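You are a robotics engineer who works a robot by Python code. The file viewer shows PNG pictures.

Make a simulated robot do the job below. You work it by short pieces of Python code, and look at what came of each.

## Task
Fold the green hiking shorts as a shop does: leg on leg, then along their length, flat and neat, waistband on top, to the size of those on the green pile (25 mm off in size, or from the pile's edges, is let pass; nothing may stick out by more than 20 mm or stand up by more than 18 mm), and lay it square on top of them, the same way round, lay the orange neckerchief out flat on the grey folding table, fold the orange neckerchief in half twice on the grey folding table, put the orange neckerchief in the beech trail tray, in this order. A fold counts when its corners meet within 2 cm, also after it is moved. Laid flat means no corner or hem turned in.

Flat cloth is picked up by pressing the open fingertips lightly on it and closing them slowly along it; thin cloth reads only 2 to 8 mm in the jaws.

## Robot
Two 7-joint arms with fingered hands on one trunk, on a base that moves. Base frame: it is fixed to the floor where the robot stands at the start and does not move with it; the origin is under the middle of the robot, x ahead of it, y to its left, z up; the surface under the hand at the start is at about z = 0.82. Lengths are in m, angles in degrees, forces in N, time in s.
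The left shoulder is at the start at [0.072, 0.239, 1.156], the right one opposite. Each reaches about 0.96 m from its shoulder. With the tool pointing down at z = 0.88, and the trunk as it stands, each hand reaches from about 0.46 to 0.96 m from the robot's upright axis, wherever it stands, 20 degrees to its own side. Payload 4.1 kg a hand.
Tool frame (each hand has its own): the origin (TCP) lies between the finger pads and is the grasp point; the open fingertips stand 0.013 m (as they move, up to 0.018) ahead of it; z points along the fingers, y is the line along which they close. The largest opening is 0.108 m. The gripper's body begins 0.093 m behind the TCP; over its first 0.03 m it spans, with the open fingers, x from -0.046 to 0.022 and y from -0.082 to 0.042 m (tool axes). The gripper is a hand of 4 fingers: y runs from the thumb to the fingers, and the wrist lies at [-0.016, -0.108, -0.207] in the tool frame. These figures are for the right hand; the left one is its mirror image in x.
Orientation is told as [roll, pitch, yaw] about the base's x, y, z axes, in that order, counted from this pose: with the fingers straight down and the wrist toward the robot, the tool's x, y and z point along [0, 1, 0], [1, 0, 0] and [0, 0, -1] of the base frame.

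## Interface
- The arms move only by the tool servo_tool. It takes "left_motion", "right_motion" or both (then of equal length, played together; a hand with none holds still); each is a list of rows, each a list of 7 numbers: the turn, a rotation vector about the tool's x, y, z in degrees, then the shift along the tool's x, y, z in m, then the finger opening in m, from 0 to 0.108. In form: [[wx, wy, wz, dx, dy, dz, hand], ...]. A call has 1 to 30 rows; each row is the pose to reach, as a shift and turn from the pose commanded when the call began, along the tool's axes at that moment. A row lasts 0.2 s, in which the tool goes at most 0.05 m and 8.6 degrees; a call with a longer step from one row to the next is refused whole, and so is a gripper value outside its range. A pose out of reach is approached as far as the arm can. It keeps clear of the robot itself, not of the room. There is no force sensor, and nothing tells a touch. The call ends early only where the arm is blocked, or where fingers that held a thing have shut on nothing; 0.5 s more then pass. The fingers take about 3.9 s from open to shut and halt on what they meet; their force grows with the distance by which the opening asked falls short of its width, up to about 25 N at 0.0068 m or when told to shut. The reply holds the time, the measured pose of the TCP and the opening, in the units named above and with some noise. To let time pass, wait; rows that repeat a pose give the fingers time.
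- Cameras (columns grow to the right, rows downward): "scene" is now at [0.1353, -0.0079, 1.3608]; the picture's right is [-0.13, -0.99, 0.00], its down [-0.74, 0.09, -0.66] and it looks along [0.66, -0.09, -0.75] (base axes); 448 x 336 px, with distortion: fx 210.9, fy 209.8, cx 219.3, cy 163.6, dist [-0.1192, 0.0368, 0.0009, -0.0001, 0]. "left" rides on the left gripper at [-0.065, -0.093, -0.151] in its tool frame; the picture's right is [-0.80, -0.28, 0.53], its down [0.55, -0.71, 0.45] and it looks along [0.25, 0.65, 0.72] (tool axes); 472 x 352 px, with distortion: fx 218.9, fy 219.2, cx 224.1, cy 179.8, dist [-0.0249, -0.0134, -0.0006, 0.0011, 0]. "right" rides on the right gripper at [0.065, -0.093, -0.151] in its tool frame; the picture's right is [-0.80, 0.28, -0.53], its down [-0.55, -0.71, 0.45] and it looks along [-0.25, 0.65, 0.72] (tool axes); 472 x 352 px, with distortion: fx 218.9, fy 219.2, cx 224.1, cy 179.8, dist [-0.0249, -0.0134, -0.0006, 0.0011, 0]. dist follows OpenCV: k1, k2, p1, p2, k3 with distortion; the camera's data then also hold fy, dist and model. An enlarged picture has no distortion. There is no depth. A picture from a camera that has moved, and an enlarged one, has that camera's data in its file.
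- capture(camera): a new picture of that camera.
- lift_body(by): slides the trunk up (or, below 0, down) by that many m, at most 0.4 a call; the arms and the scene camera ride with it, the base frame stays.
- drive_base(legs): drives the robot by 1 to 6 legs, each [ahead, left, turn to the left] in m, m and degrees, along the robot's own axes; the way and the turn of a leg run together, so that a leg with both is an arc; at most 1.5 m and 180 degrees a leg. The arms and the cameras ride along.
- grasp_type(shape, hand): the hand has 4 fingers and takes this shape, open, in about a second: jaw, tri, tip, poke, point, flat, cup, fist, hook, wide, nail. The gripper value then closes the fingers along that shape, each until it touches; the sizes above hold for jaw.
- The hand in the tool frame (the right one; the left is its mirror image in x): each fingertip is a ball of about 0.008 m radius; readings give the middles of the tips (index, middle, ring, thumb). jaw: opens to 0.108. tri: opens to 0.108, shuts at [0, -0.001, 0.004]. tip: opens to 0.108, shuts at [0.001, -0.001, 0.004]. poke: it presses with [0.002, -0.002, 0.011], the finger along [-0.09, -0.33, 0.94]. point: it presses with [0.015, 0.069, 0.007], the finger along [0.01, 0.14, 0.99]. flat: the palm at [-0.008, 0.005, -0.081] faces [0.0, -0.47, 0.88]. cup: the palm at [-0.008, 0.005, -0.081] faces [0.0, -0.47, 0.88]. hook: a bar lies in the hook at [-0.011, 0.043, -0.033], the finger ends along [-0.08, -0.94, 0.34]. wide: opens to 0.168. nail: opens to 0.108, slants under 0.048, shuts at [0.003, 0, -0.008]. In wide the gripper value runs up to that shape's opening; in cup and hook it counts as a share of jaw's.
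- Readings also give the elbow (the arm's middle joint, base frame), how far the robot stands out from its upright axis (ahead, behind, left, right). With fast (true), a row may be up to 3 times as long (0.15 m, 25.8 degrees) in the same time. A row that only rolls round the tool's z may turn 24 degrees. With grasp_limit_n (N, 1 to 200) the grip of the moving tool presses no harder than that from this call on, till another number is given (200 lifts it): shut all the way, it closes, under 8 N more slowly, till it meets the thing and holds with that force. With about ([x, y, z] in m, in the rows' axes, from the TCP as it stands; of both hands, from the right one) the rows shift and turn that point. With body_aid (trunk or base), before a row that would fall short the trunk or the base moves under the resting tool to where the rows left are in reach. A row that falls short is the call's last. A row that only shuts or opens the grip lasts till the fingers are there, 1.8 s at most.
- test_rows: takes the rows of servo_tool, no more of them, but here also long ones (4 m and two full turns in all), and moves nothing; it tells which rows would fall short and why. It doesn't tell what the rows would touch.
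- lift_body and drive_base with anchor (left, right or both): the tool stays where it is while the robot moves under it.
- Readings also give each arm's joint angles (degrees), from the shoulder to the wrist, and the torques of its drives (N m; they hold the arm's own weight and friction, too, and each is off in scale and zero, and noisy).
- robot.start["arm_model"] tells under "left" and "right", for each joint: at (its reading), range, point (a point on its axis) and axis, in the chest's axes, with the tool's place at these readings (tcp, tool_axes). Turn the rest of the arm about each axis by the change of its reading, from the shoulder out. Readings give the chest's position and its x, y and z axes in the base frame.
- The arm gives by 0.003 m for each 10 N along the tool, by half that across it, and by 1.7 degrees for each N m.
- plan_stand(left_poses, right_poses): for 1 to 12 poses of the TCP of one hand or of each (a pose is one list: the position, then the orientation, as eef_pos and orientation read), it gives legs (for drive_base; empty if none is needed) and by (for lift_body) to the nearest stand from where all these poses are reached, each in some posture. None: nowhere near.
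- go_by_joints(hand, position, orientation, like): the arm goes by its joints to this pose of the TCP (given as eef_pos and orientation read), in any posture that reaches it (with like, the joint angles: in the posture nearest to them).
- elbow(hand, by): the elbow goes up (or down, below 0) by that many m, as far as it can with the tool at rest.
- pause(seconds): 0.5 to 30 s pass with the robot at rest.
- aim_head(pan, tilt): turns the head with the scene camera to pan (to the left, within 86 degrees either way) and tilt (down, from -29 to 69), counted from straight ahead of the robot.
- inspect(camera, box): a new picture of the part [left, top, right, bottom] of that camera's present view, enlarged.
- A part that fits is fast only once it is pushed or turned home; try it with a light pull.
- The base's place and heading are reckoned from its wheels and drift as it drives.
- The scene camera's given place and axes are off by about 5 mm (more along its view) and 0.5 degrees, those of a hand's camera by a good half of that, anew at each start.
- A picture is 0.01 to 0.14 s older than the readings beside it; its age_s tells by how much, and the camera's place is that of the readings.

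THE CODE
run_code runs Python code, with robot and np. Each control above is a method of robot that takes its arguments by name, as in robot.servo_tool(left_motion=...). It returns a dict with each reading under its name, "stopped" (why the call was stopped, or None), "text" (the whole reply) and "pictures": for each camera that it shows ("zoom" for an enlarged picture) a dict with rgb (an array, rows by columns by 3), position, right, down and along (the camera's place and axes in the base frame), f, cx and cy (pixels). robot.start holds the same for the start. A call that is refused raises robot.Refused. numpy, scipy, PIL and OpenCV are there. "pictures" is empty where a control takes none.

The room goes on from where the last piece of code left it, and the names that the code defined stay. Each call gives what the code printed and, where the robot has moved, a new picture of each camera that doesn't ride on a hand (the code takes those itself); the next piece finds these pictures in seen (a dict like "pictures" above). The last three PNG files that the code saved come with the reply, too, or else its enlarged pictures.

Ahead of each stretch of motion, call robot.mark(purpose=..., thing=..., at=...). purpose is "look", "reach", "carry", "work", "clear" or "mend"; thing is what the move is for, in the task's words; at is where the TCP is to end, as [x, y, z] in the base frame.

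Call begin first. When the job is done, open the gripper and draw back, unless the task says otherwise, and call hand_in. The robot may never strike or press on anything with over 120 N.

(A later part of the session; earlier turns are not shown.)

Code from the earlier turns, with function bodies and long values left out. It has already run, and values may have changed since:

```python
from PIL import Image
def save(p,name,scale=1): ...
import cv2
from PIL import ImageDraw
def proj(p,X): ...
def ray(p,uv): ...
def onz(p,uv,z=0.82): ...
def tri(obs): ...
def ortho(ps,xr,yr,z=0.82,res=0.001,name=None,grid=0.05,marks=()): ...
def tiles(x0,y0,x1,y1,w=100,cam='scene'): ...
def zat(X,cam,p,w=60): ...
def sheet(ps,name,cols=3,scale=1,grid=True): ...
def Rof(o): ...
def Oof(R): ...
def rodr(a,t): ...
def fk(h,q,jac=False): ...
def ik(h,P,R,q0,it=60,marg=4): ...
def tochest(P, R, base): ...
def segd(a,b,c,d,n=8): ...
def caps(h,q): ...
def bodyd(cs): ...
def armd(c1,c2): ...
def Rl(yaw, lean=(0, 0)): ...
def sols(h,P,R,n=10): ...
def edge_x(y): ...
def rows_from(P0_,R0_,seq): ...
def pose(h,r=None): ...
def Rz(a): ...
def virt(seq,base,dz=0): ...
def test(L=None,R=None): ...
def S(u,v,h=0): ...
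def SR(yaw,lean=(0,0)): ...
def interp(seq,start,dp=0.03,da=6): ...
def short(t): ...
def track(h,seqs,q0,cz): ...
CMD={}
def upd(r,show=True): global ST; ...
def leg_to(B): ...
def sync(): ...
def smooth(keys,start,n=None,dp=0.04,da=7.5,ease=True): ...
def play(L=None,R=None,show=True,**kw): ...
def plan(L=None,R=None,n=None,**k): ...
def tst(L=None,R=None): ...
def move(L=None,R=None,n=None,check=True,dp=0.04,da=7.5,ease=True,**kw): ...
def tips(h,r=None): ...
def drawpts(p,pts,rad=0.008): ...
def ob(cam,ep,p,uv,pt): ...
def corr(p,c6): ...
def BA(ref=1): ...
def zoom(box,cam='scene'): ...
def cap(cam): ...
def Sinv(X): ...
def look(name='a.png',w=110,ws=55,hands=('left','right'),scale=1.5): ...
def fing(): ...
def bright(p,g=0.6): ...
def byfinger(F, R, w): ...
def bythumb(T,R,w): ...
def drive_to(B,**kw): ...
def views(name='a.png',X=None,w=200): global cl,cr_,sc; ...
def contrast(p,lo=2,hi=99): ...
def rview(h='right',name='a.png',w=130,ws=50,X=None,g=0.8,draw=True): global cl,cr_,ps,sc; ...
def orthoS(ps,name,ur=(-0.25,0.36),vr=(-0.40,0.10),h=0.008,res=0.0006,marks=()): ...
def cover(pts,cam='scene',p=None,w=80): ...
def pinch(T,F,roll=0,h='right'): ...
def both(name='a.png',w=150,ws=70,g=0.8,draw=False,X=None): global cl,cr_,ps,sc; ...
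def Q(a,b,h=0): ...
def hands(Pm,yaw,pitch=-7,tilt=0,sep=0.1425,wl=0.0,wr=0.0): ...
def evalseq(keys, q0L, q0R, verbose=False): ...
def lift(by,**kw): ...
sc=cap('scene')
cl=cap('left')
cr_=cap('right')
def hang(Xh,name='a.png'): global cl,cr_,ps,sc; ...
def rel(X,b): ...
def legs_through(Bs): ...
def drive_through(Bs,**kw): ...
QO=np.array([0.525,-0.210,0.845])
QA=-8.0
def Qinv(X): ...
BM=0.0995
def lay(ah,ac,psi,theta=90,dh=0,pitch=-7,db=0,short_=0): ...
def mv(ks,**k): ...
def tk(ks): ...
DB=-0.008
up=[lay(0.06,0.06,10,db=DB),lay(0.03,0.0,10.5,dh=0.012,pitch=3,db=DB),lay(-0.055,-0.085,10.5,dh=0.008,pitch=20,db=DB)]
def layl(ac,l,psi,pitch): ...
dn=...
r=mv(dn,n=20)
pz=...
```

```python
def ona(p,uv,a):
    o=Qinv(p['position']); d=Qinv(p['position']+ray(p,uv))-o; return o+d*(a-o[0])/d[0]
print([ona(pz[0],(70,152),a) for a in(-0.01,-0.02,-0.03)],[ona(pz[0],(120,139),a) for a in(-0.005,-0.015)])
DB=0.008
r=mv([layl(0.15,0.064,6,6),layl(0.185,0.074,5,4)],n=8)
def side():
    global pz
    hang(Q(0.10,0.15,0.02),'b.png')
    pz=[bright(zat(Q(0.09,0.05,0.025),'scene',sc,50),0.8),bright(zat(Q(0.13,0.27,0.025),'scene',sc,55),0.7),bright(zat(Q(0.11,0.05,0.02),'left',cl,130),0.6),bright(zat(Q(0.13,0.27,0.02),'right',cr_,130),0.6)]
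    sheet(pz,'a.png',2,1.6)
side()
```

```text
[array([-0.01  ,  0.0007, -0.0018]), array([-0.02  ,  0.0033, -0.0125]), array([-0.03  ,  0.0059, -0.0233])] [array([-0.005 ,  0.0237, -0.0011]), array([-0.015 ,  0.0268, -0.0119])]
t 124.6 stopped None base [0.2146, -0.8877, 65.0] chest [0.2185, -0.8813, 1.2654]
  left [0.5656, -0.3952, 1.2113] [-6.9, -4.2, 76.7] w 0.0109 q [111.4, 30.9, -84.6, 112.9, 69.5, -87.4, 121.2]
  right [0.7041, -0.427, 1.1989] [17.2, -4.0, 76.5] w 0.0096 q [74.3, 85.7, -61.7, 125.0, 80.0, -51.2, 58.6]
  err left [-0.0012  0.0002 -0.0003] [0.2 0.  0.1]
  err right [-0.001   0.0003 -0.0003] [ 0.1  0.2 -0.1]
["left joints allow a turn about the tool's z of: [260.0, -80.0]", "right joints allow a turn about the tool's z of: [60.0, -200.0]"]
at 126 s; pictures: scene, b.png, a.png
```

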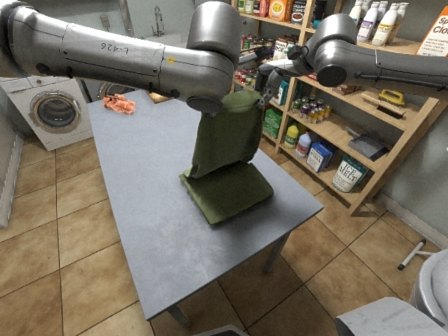

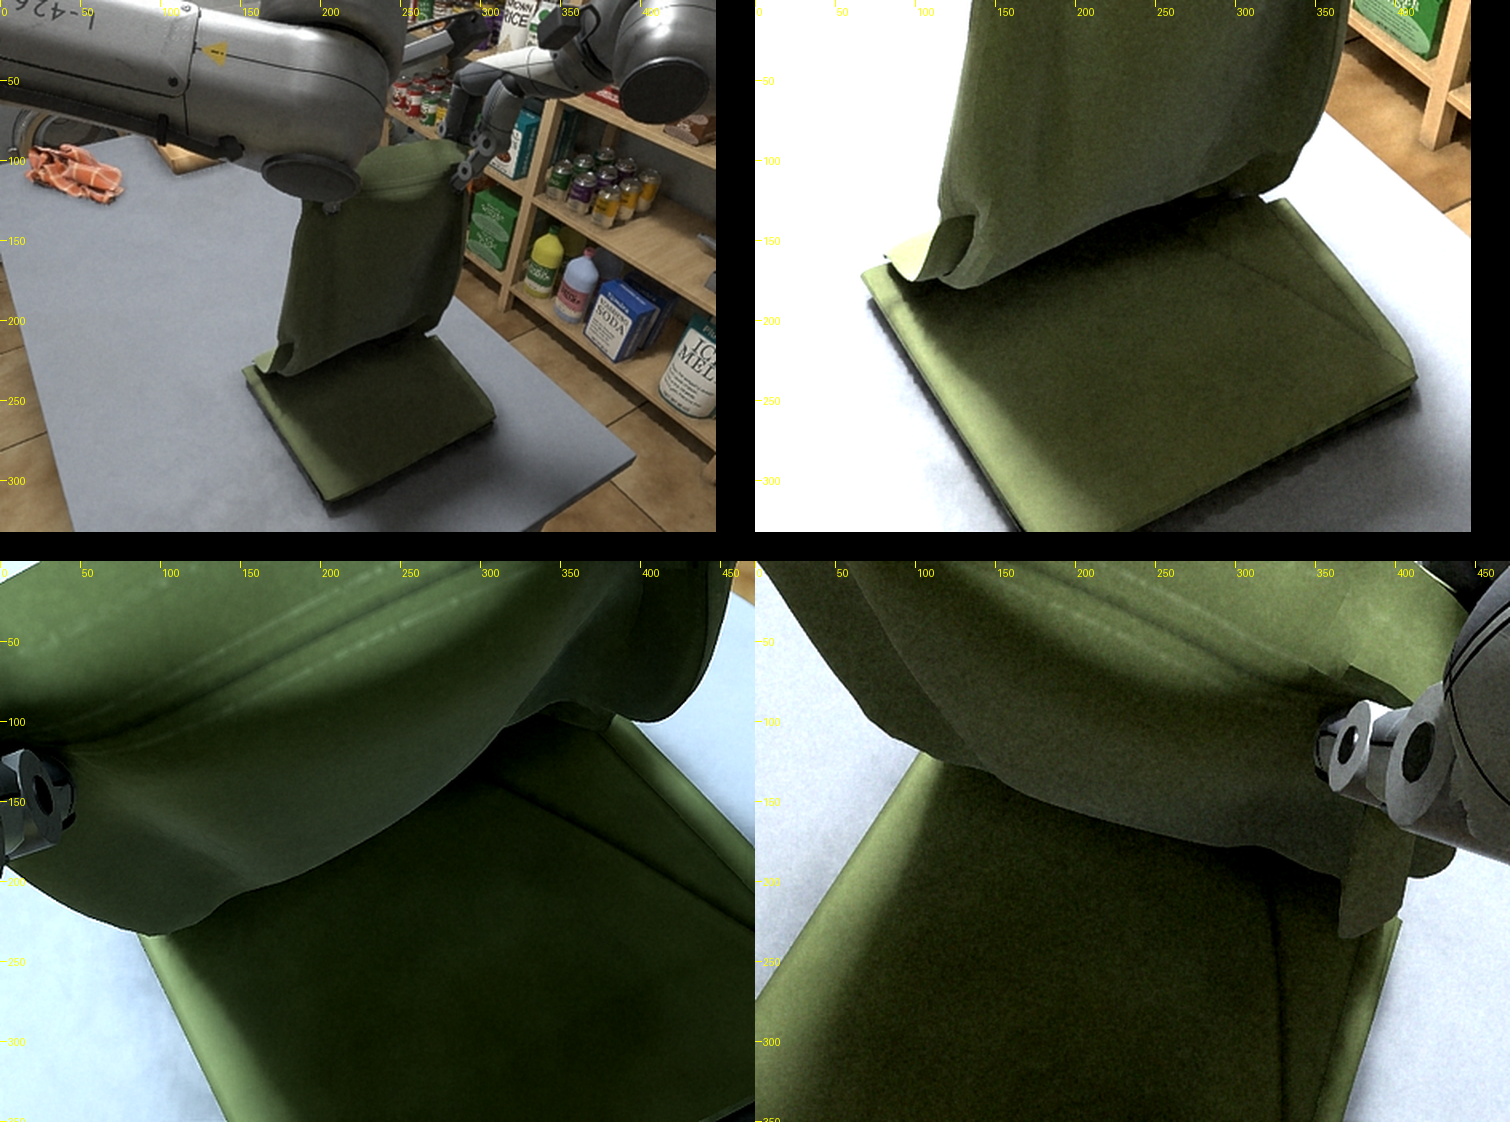

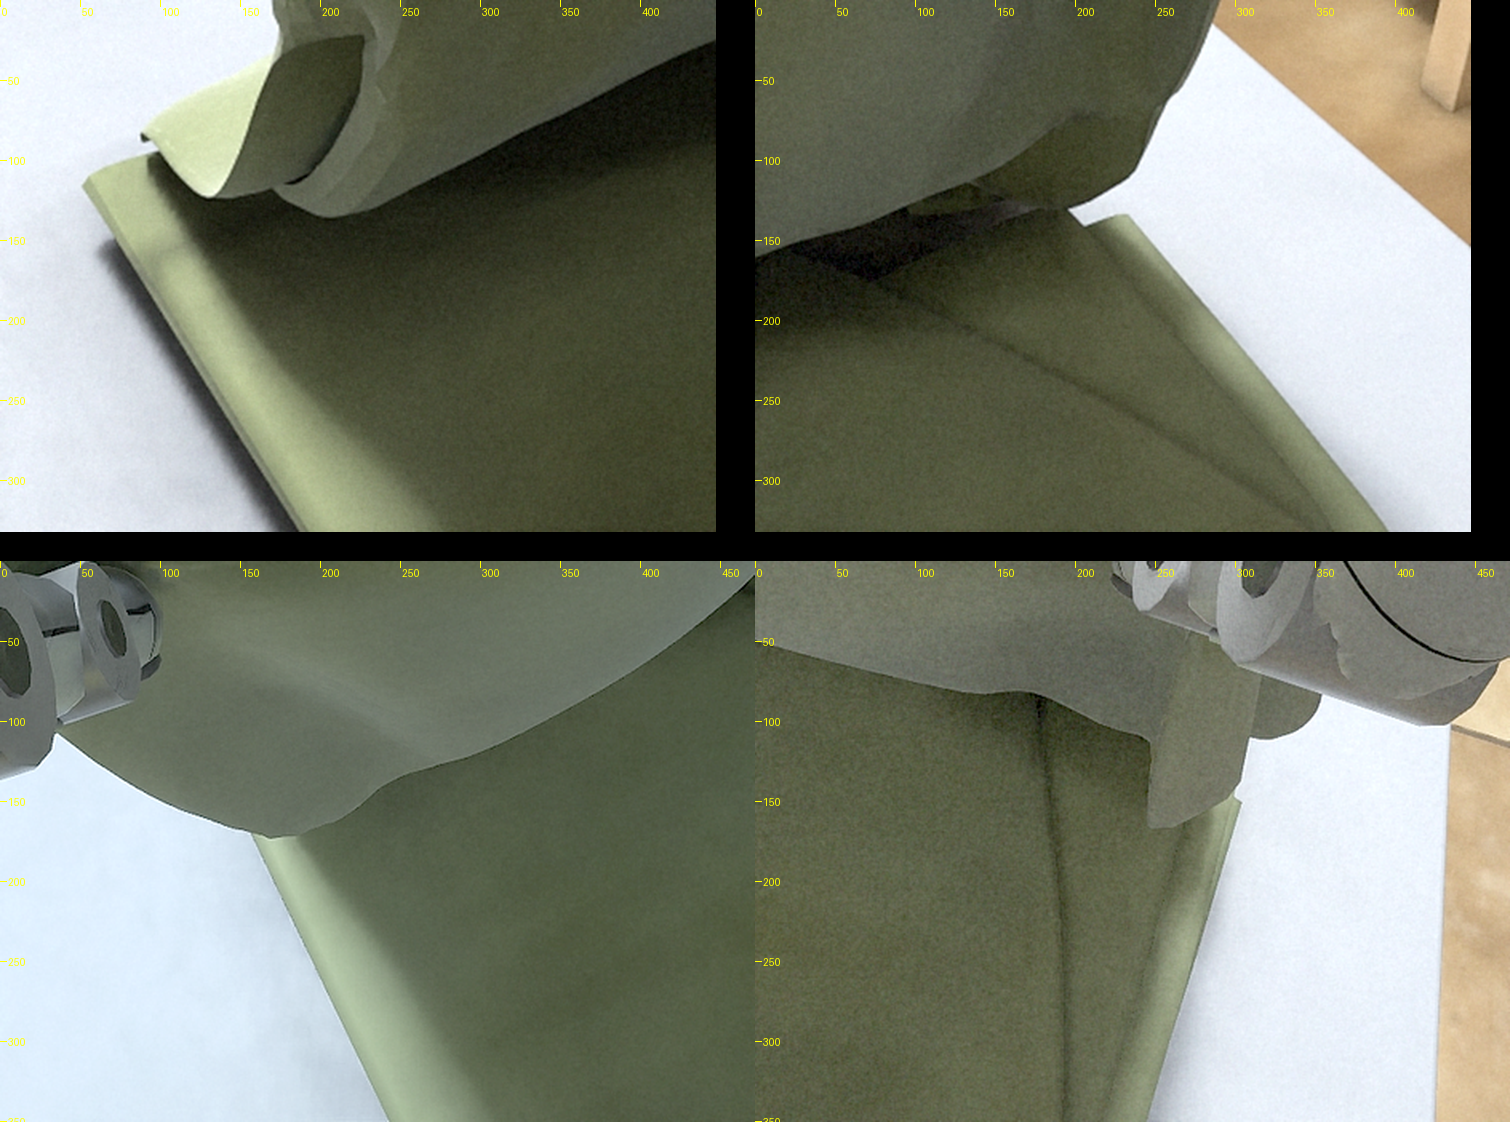

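```python
print([Qinv(onz(pz[0],(89,85),0.845+h)) for h in(0.008,0.015)],Qinv(CMD['left'][0]),Qinv(CMD['right'][0]))
DB=0.010
r=mv([layl(0.245,0.078,3,2)],n=6); side(); print(Qinv(CMD['left'][0]),Qinv(CMD['right'][0]))
```

```text
[array([-0.0029,  0.0219,  0.008 ]), array([0.0036, 0.0199, 0.015 ])] [0.1778 0.0672 0.3666] [0.1901 0.2086 0.3542]
t 128.1 stopped None base [0.2146, -0.8877, 65.0] chest [0.2185, -0.8817, 1.2647]
  left [0.5475, -0.4551, 1.204] [-8.7, -2.0, 78.7] w 0.0109 q [112.7, 30.1, -82.4, 121.0, 73.2, -90.8, 132.1]
  right [0.6865, -0.4824, 1.1969] [15.2, -1.8, 78.9] w 0.0096 q [75.6, 92.7, -62.6, 133.4, 83.5, -51.5, 57.9]
  err left [ 0.      0.0005 -0.0004] [ 0.1  0.3 -0.2]
  err right [-0.0007  0.0004 -0.    ] [-0.2  0.2  0. ]
["left joints allow a turn about the tool's z of: [280.0, -70.0]", "right joints allow a turn about the tool's z of: [50.0, -210.0]"]
[0.2401 0.0564 0.3594] [0.2475 0.1985 0.3519]
at 128 s; pictures: scene, b.png, a.png
```

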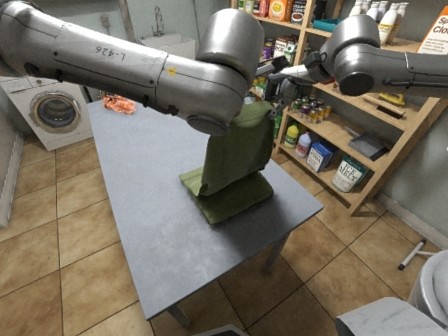

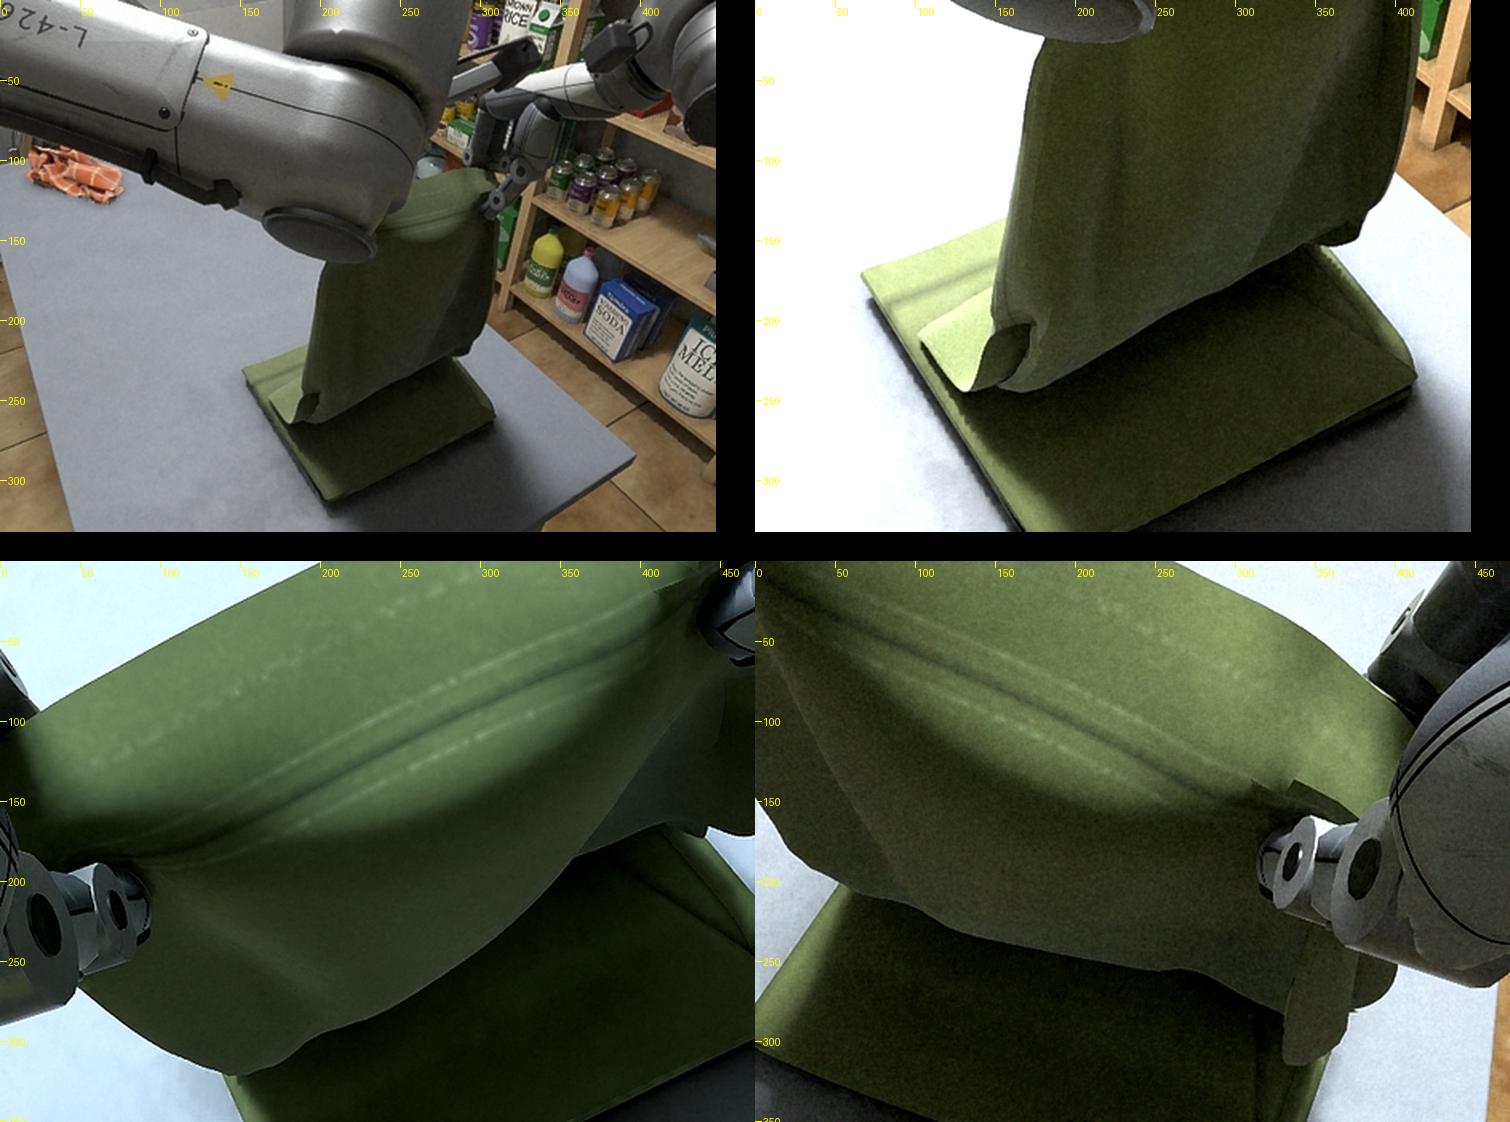

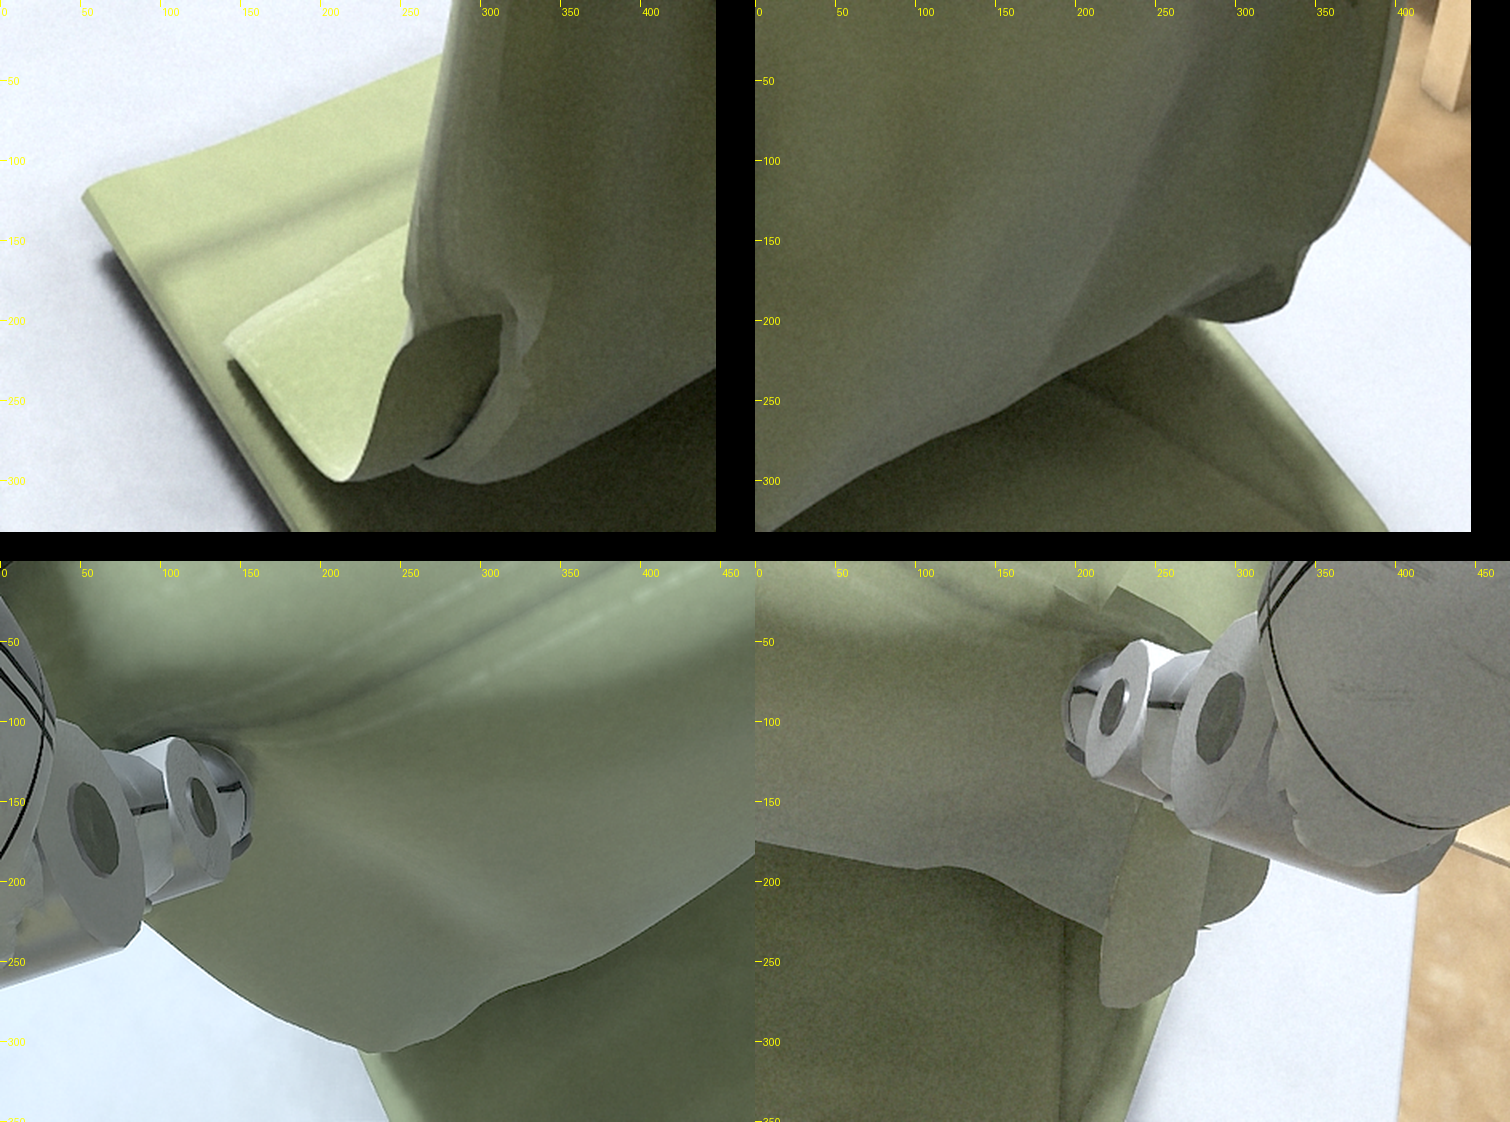

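```python
print('inseam corner',[Qinv(onz(pz[0],(141,215),0.845+h)) for h in(0.008,0.014)])
for nm,p,uv in (('scene side',pz[1],(333,190)),('scene side2',pz[1],(300,201)),('R flare tip',pz[3],(240,279)),('R flare out',pz[3],(274,245)),('R low leg',pz[3],(321,195)),('R low corner',pz[3],(285,229))):
    print(nm,[Qinv(onz(p,uv,0.845+h)).round(3) for h in(0.0,0.04,0.08,0.12,0.16)])
pq=[contrast(zat(Q(0.2,0.26,0.12),'scene',sc,80),1,80),contrast(zat(Q(0.2,0.26,0.12),'left',cl,120),1,80),contrast(zat(Q(0.2,0.26,0.1),'right',cr_,70),1,80)]
sheet(pq,'a.png',3,1.2)
```

```text
inseam corner [array([0.0761, 0.0117, 0.008 ]), array([0.0809, 0.0102, 0.014 ])]
scene side [array([0.152, 0.326, 0.   ]), array([0.179, 0.295, 0.04 ]), array([0.206, 0.265, 0.08 ]), array([0.233, 0.235, 0.12 ]), array([0.261, 0.205, 0.16 ])]
scene side2 [array([0.149, 0.306, 0.   ]), array([0.176, 0.277, 0.04 ]), array([0.204, 0.248, 0.08 ]), array([0.231, 0.219, 0.12 ]), array([0.259, 0.19 , 0.16 ])]
R flare tip [array([0.186, 0.292, 0.   ]), array([0.198, 0.283, 0.04 ]), array([0.211, 0.273, 0.08 ]), array([0.223, 0.264, 0.12 ]), array([0.236, 0.254, 0.16 ])]
R flare out [array([0.158, 0.31 , 0.   ]), array([0.173, 0.299, 0.04 ]), array([0.187, 0.288, 0.08 ]), array([0.202, 0.277, 0.12 ]), array([0.217, 0.266, 0.16 ])]
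R low leg [array([0.114, 0.336, 0.   ]), array([0.132, 0.323, 0.04 ]), array([0.15, 0.31, 0.08]), array([0.168, 0.297, 0.12 ]), array([0.186, 0.284, 0.16 ])]
R low corner [array([0.145, 0.315, 0.   ]), array([0.161, 0.304, 0.04 ]), array([0.177, 0.292, 0.08 ]), array([0.192, 0.281, 0.12 ]), array([0.208, 0.27 , 0.16 ])]
at 128 s; pictures: a.png
```

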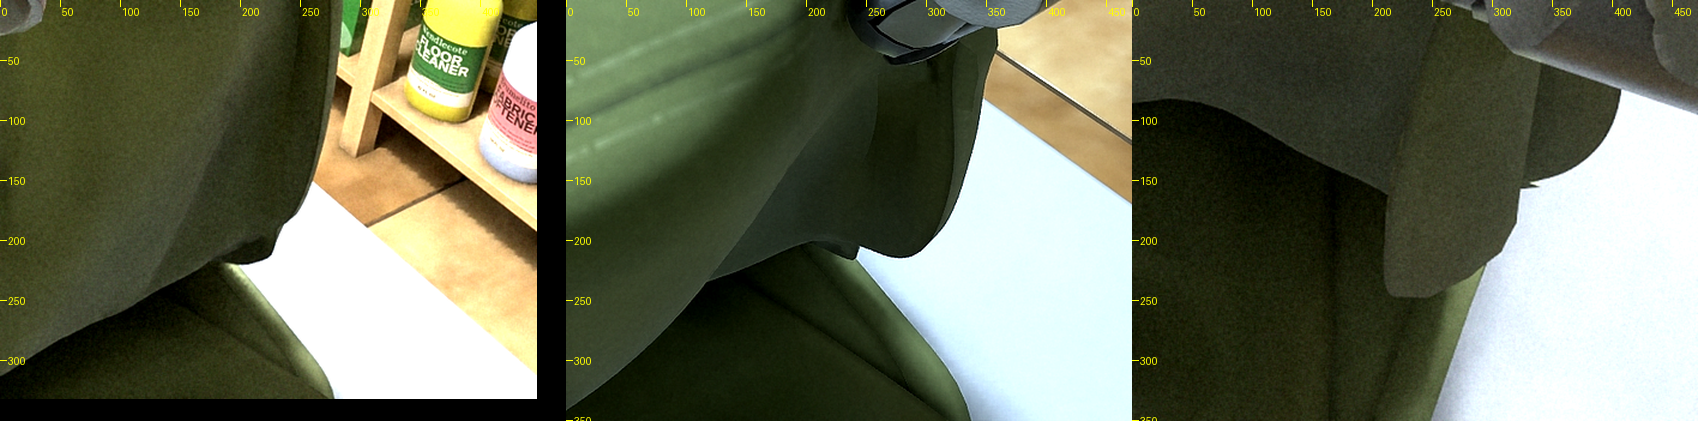

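```python
k1=hands(Q(0.268,BM+0.018,0.295),82-1.5,0,-1.5); k2=hands(Q(0.288,BM+0.010,0.232),82,-3,0)
r=mv([k1,k2],n=8)
sc=cap('scene'); cl=cap('left'); cr_=cap('right')
pz=[bright(zat(Q(0.19,0.03,0.025),'scene',sc,70),0.8),bright(zat(Q(0.22,0.2,0.06),'scene',sc,120),0.7),bright(zat(Q(0.25,0.12,0.02),'left',cl,240),0.6),bright(zat(Q(0.25,0.2,0.02),'right',cr_,240),0.6)]
sheet(pz,'a.png',2,1.6)
```

```text
t 130.4 stopped None base [0.2146, -0.8877, 65.0] chest [0.2184, -0.8819, 1.2641]
  left [0.5222, -0.5002, 1.0766] [-11.9, 3.1, 82.1] w 0.0109 q [101.9, 25.0, -90.2, 129.7, 61.5, -90.8, 150.1]
  right [0.6629, -0.5199, 1.0767] [12.0, 3.0, 81.9] w 0.0096 q [62.5, 90.5, -68.1, 140.5, 64.4, -48.4, 64.0]
  err left [-0.0006  0.0003 -0.0004] [-0.1  0.1  0.1]
  err right [-0.001   0.0005 -0.0003] [ 0.  -0.  -0.1]
["left joints allow a turn about the tool's z of: [260.0, -30.0]", "right joints allow a turn about the tool's z of: [60.0, -220.0]"]
at 131 s; pictures: scene, a.png
```

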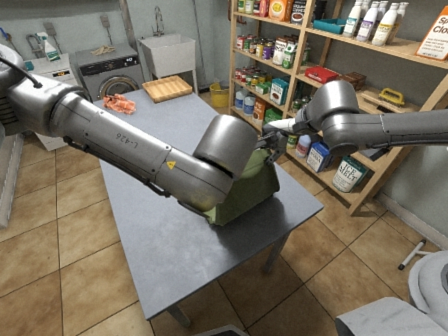

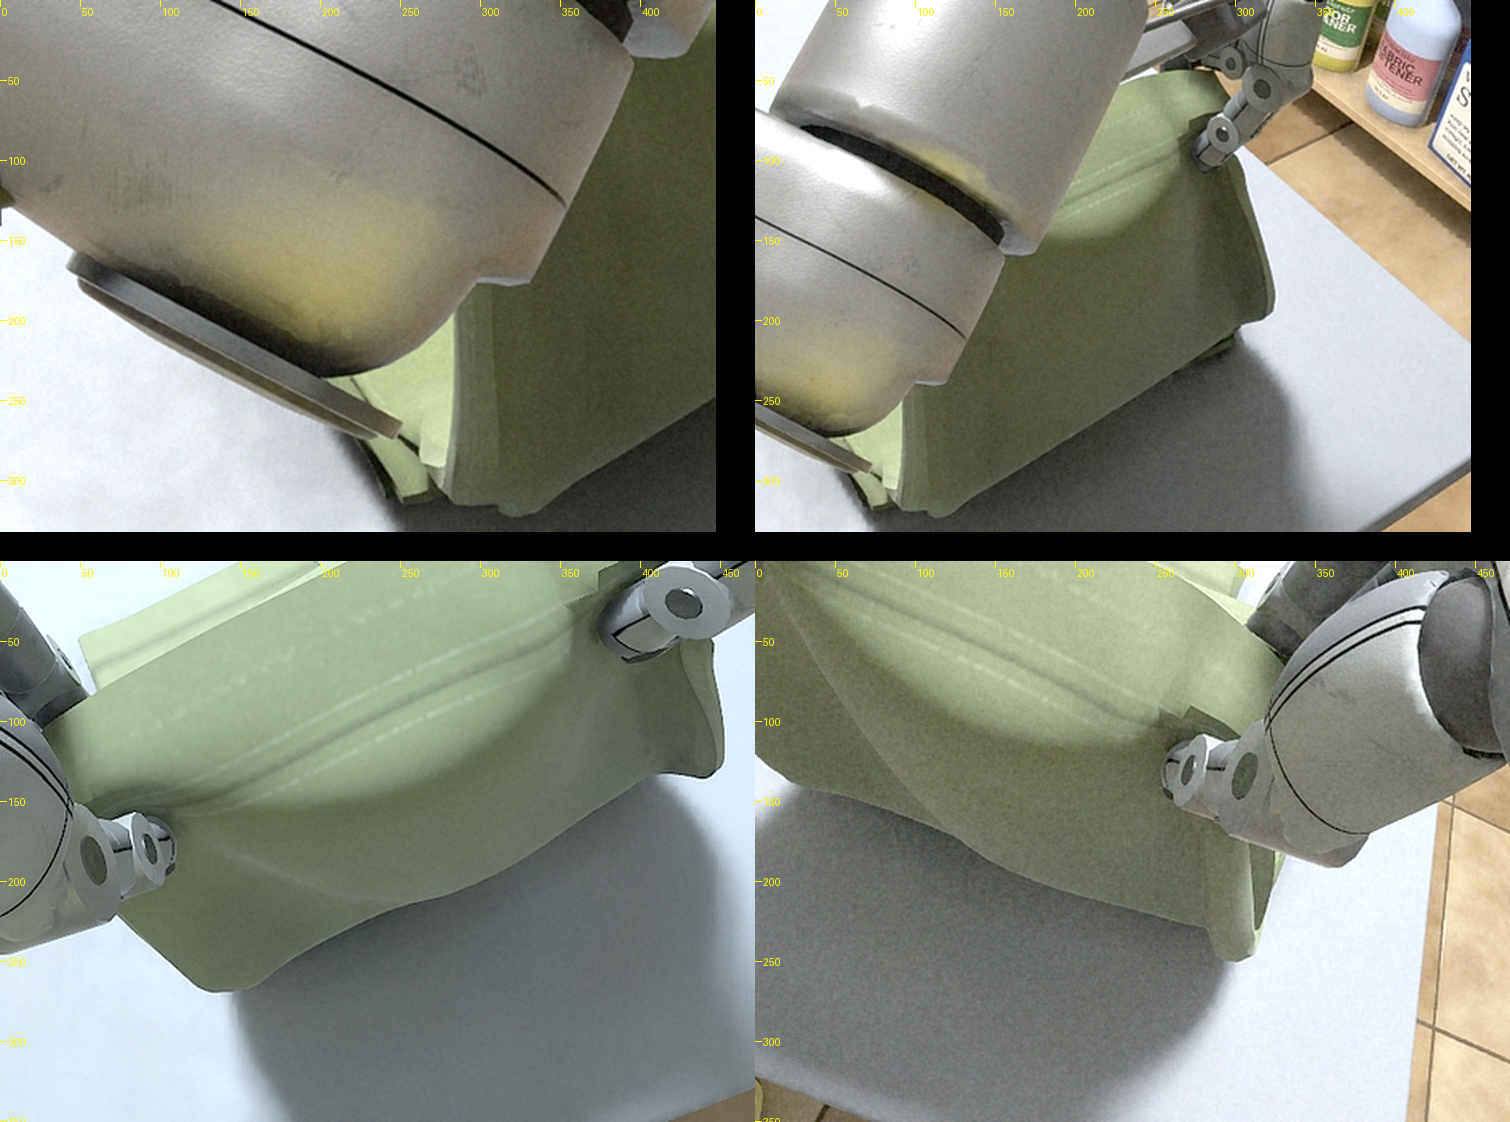

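```python
ks=[hands(Q(a,BM+db,h),82,p) for a,h,p,db in ((0.235,0.222,-7,0.007),(0.17,0.188,-12,0.004),(0.112,0.135,-18,0.002),(0.074,0.075,-24,0.0))]
print(tk(ks+[hands(Q(0.05,BM,0.025),82,-28)]))
r=mv(ks,n=12)
def orthoQ(ps,name,ar=(-0.08,0.34),br=(-0.07,0.38),h=0.015,res=0.0005,outline=True):
    As=np.arange(ar[0],ar[1],res); bs=np.arange(br[0],br[1],res)
    A,B=np.meshgrid(As,bs,indexing='ij'); X=np.stack([B,-A,np.full_like(A,h)],-1)@Rz(QA).T+QO
    out=np.zeros((len(As),len(bs),3),np.uint8)
    for p in ps:
        uv=proj(p,X).astype(np.float32); hh,w=p['rgb'].shape[:2]
        m=(uv[...,0]>=0)&(uv[...,0]<=w-1)&(uv[...,1]>=0)&(uv[...,1]<=hh-1)
        im=cv2.remap(p['rgb'],uv[...,0],uv[...,1],cv2.INTER_CUBIC); out[m]=im[m]
    im=Image.fromarray(out); d=ImageDraw.Draw(im,'RGBA')
    for x in np.arange(np.ceil(ar[0]/0.05)*0.05,ar[1],0.05):
        r=(x-ar[0])/res; d.line([(0,r),(im.width,r)],fill=(255,255,255,45)); d.text((2,r-11),'%.2f'%x,fill=(255,255,0,255))
    for y in np.arange(np.ceil(br[0]/0.05)*0.05,br[1],0.05):
        c=(y-br[0])/res; d.line([(c,0),(c,im.height)],fill=(255,255,255,45)); d.text((c+2,2),'%.2f'%y,fill=(255,255,0,255))
    if outline:
        pts=[(0,0),(0.267,0),(0.267,0.278),(0.089,0.307),(0.073,0.291),(0.073,0.215),(0,0.195),(0,0)]
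        d.line([((b-br[0])/res,(a-ar[0])/res) for a,b in pts],fill=(255,0,0,140))
    im.save(name)
sc=cap('scene'); cl=cap('left'); cr_=cap('right')
pz=[bright(zat(Q(0.15,0.13,0.03),'scene',sc,130),0.8),bright(zat(Q(0.24,0.03,0.02),'scene',sc,50),0.8),bright(cl,0.8),bright(cr_,0.8)]
sheet(pz,'a.png',2,1.6)
```

```text
every row is in reach
t 133.9 stopped None base [0.2146, -0.8877, 65.0] chest [0.2181, -0.8788, 1.2645]
  left [0.5418, -0.2868, 0.9194] [-12.1, 23.9, 81.7] w 0.0112 q [83.4, 28.3, -92.9, 87.3, 71.5, -60.3, 105.5]
  right [0.6824, -0.3058, 0.9202] [12.0, 24.0, 82.1] w 0.0083 q [71.8, 45.5, -77.5, 78.6, 86.6, -60.9, 36.0]
  err left [-0.0009  0.0004 -0.0006] [ 0.1 -0.1 -0.3]
  err right [-0.0014  0.0012  0.0002] [ 0.  -0.   0.1]
["left joints allow a turn about the tool's z of: [110.0, -60.0]", "right joints allow a turn about the tool's z of: [40.0, -50.0]"]
at 134 s; pictures: scene, a.png
```

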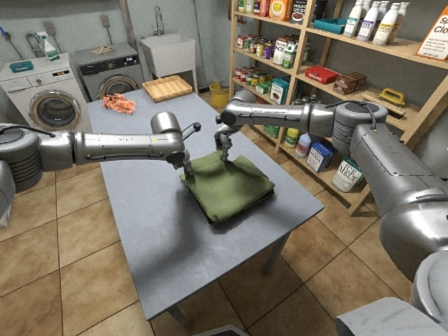

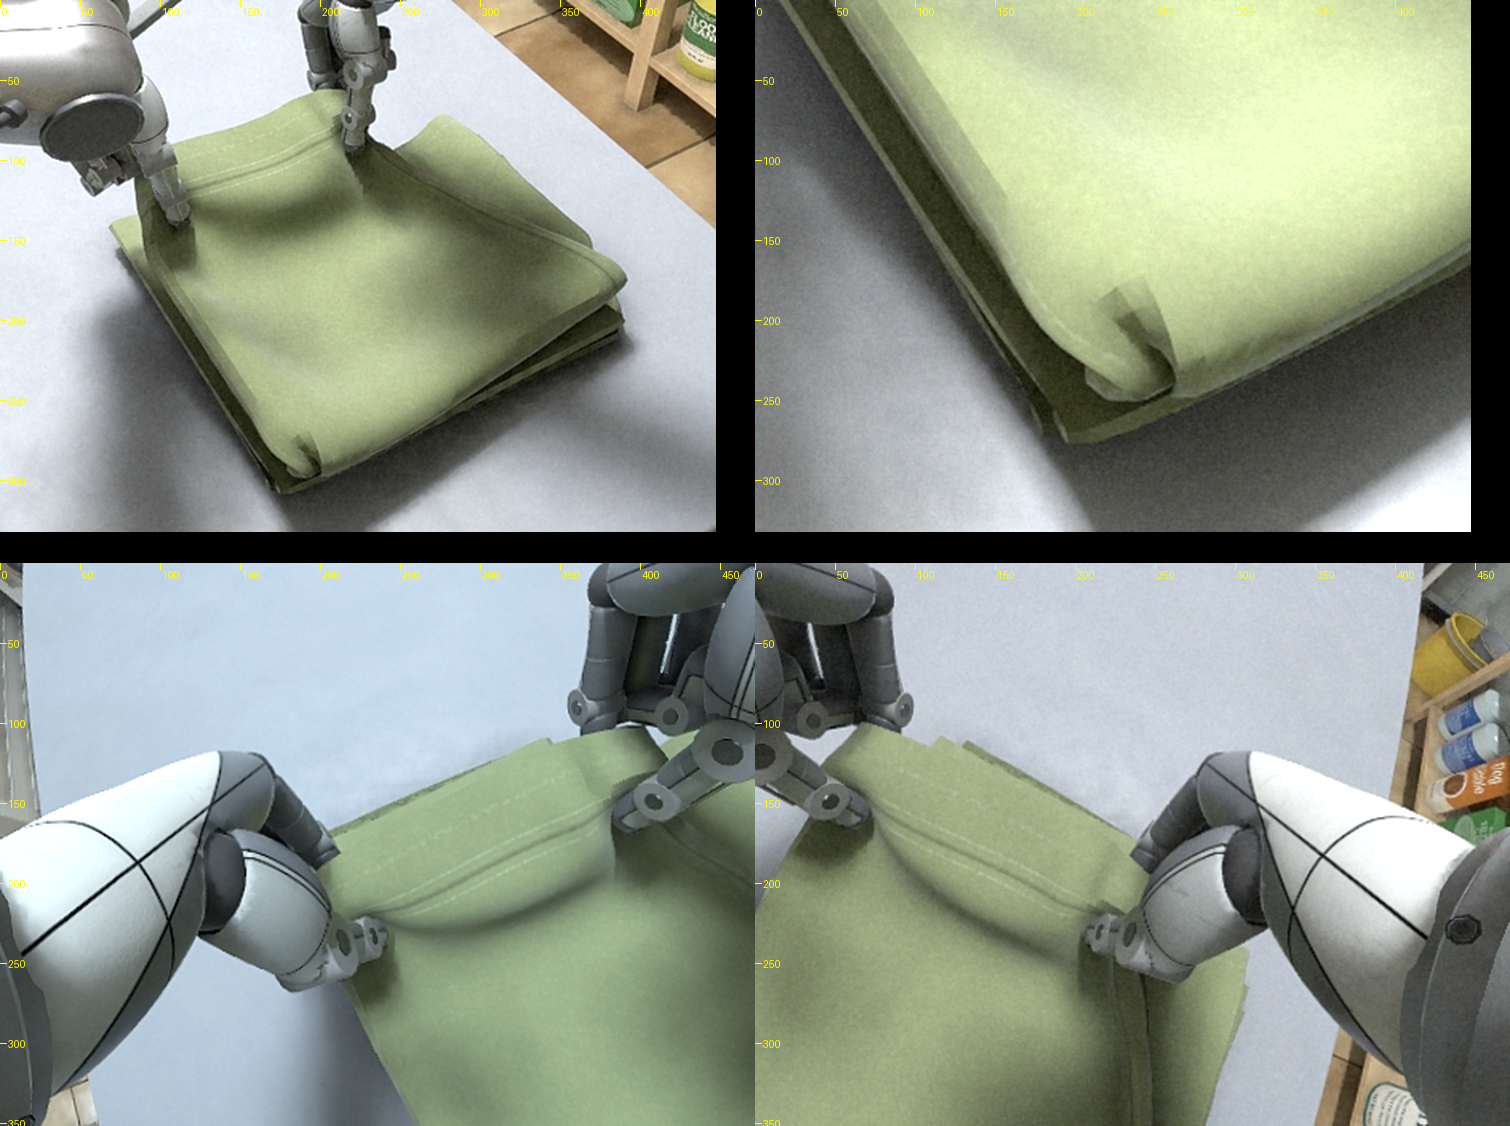

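```python
r=mv([hands(Q(0.060,BM,0.045),82,-27),hands(Q(0.054,BM-0.001,0.024),82,-28)],n=5)
Qbox=[Q(a,b,0.01) for a in(-0.03,0.3) for b in(-0.03,0.33)]
orthoQ(cover(Qbox,w=60),'a.png')
sc=cap('scene'); cl=cap('left'); cr_=cap('right')
pz=[bright(zat(Q(0.15,0.13,0.03),'scene',sc,130),0.8),bright(zat(Q(0.24,0.25,0.02),'scene',sc,50),0.8),bright(cl,0.8),bright(cr_,0.8)]
sheet(pz,'b.png',2,1.6)
```

```text
t 135.6 stopped None base [0.2146, -0.8877, 65.0] chest [0.2176, -0.8798, 1.2643]
  left [0.5429, -0.267, 0.8694] [-11.8, 27.8, 82.1] w 0.0112 q [79.8, 23.8, -93.4, 75.2, 76.9, -57.0, 96.3]
  right [0.6849, -0.2863, 0.8699] [12.0, 27.8, 82.0] w 0.0083 q [70.5, 35.8, -77.3, 61.6, 89.5, -62.6, 27.0]
  err left [-0.0016  0.0003  0.0004] [0.2 0.1 0. ]
  err right [-0.0007  0.0008  0.0009] [ 0.2 -0.  -0. ]
["left joints allow a turn about the tool's z of: [90.0, -40.0]", "right joints allow a turn about the tool's z of: [30.0, -30.0]"]
at 136 s; pictures: scene, a.png, b.png
```

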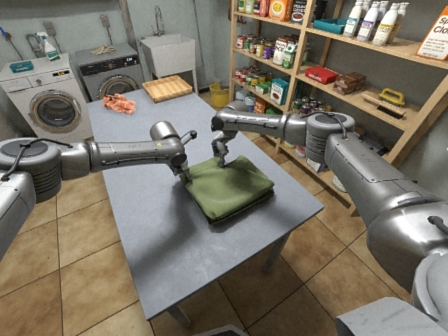

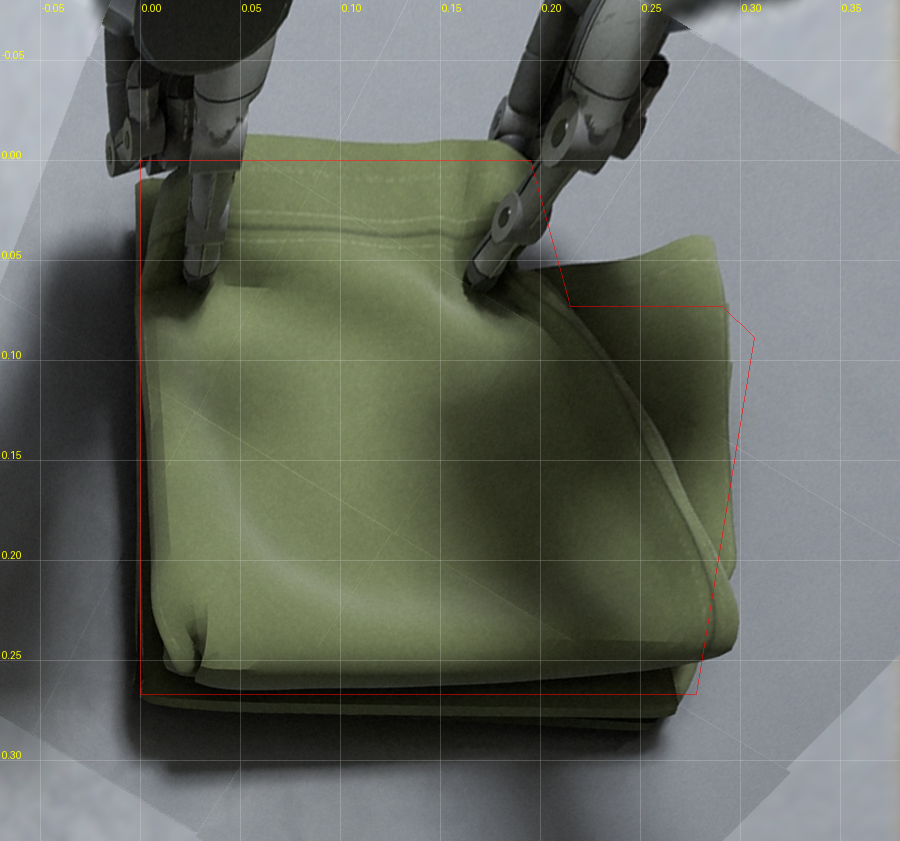

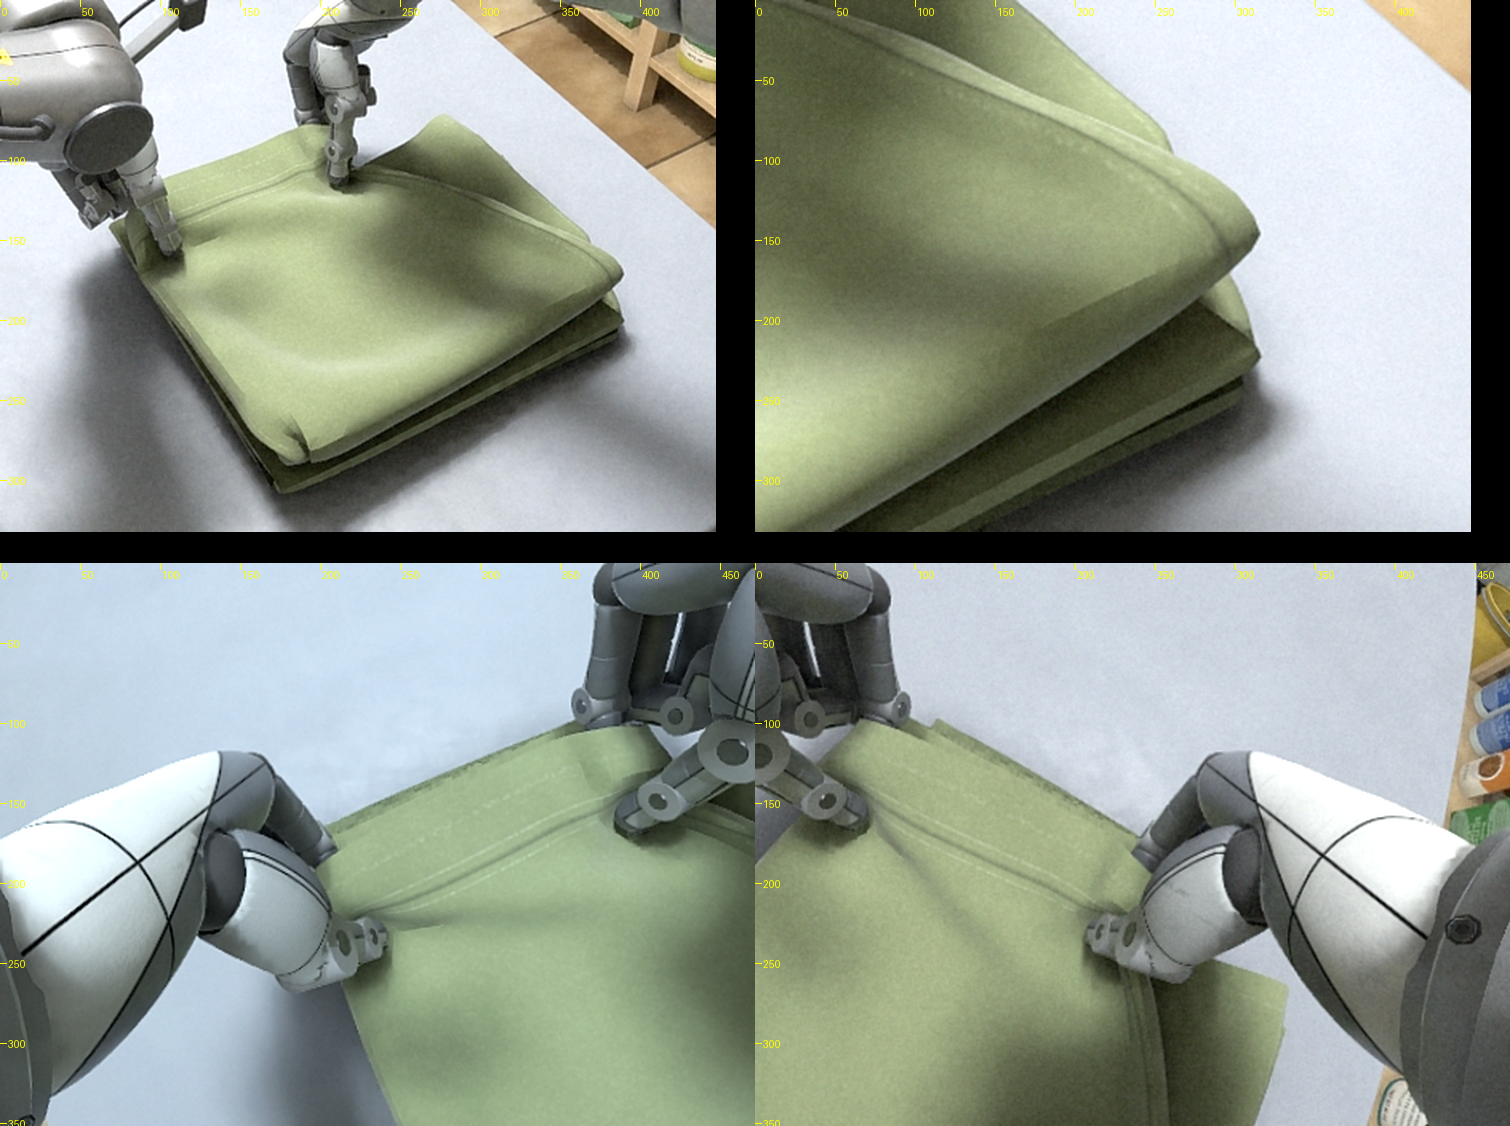

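```python
robot.mark(purpose='clear',thing='green hiking shorts',at=list(Q(-0.02,BM,0.10)))
Adir=Q(1,0)-Q(0,0); Bdir=Q(0,1)-Q(0,0); Z=np.array([0,0,1.])
seqs=[]
for h in('left','right'):
    P,R_,_=CMD[h]; y=R_[:,1]
    q=[(P-y*(w-0.009)/2,R_,w) for w in (0.014,0.021,0.028,0.035,0.042,0.049,0.055)]
    P2=q[-1][0]
    q+=smooth([(P2-Adir*0.03+Z*0.001,R_,0.058),(P2-Adir*0.06+Z*0.008,R_,0.06),(P2-Adir*0.07+Z*0.05,R_,0.06)],q[-1],n=9)
    seqs.append(q)
print(tst(*seqs)); r=play(*seqs)
orthoQ(cover(Qbox,w=60),'a.png')
sc=cap('scene'); cl=cap('left'); cr_=cap('right')
pz=[bright(zat(Q(0.15,0.13,0.03),'scene',sc,130),0.8),bright(zat(Q(0.03,0.12,0.02),'scene',sc,70),0.8),bright(cl,0.8),bright(cr_,0.8)]
sheet(pz,'b.png',2,1.6)
```

```text
every row is in reach
t 140.1 stopped None base [0.2146, -0.8877, 65.0] chest [0.2181, -0.8791, 1.2646]
  left [0.5511, -0.2172, 0.9295] [-12.1, 28.0, 82.0] w 0.0627 q [83.8, 23.2, -89.1, 66.0, 85.2, -61.1, 85.1]
  right [0.6917, -0.238, 0.9298] [11.9, 27.8, 82.0] w 0.0624 q [77.3, 27.6, -73.7, 43.0, 93.6, -69.7, 17.3]
  err left [-0.0003  0.0009 -0.0003] [-0.  -0.1  0. ]
  err right [-0.0008 -0.0001  0.    ] [ 0.2 -0.1  0. ]
["left joints allow a turn about the tool's z of: [80.0, -30.0]", "right joints allow a turn about the tool's z of: [30.0, -10.0]"]
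at 140 s; pictures: scene, a.png, b.png
```

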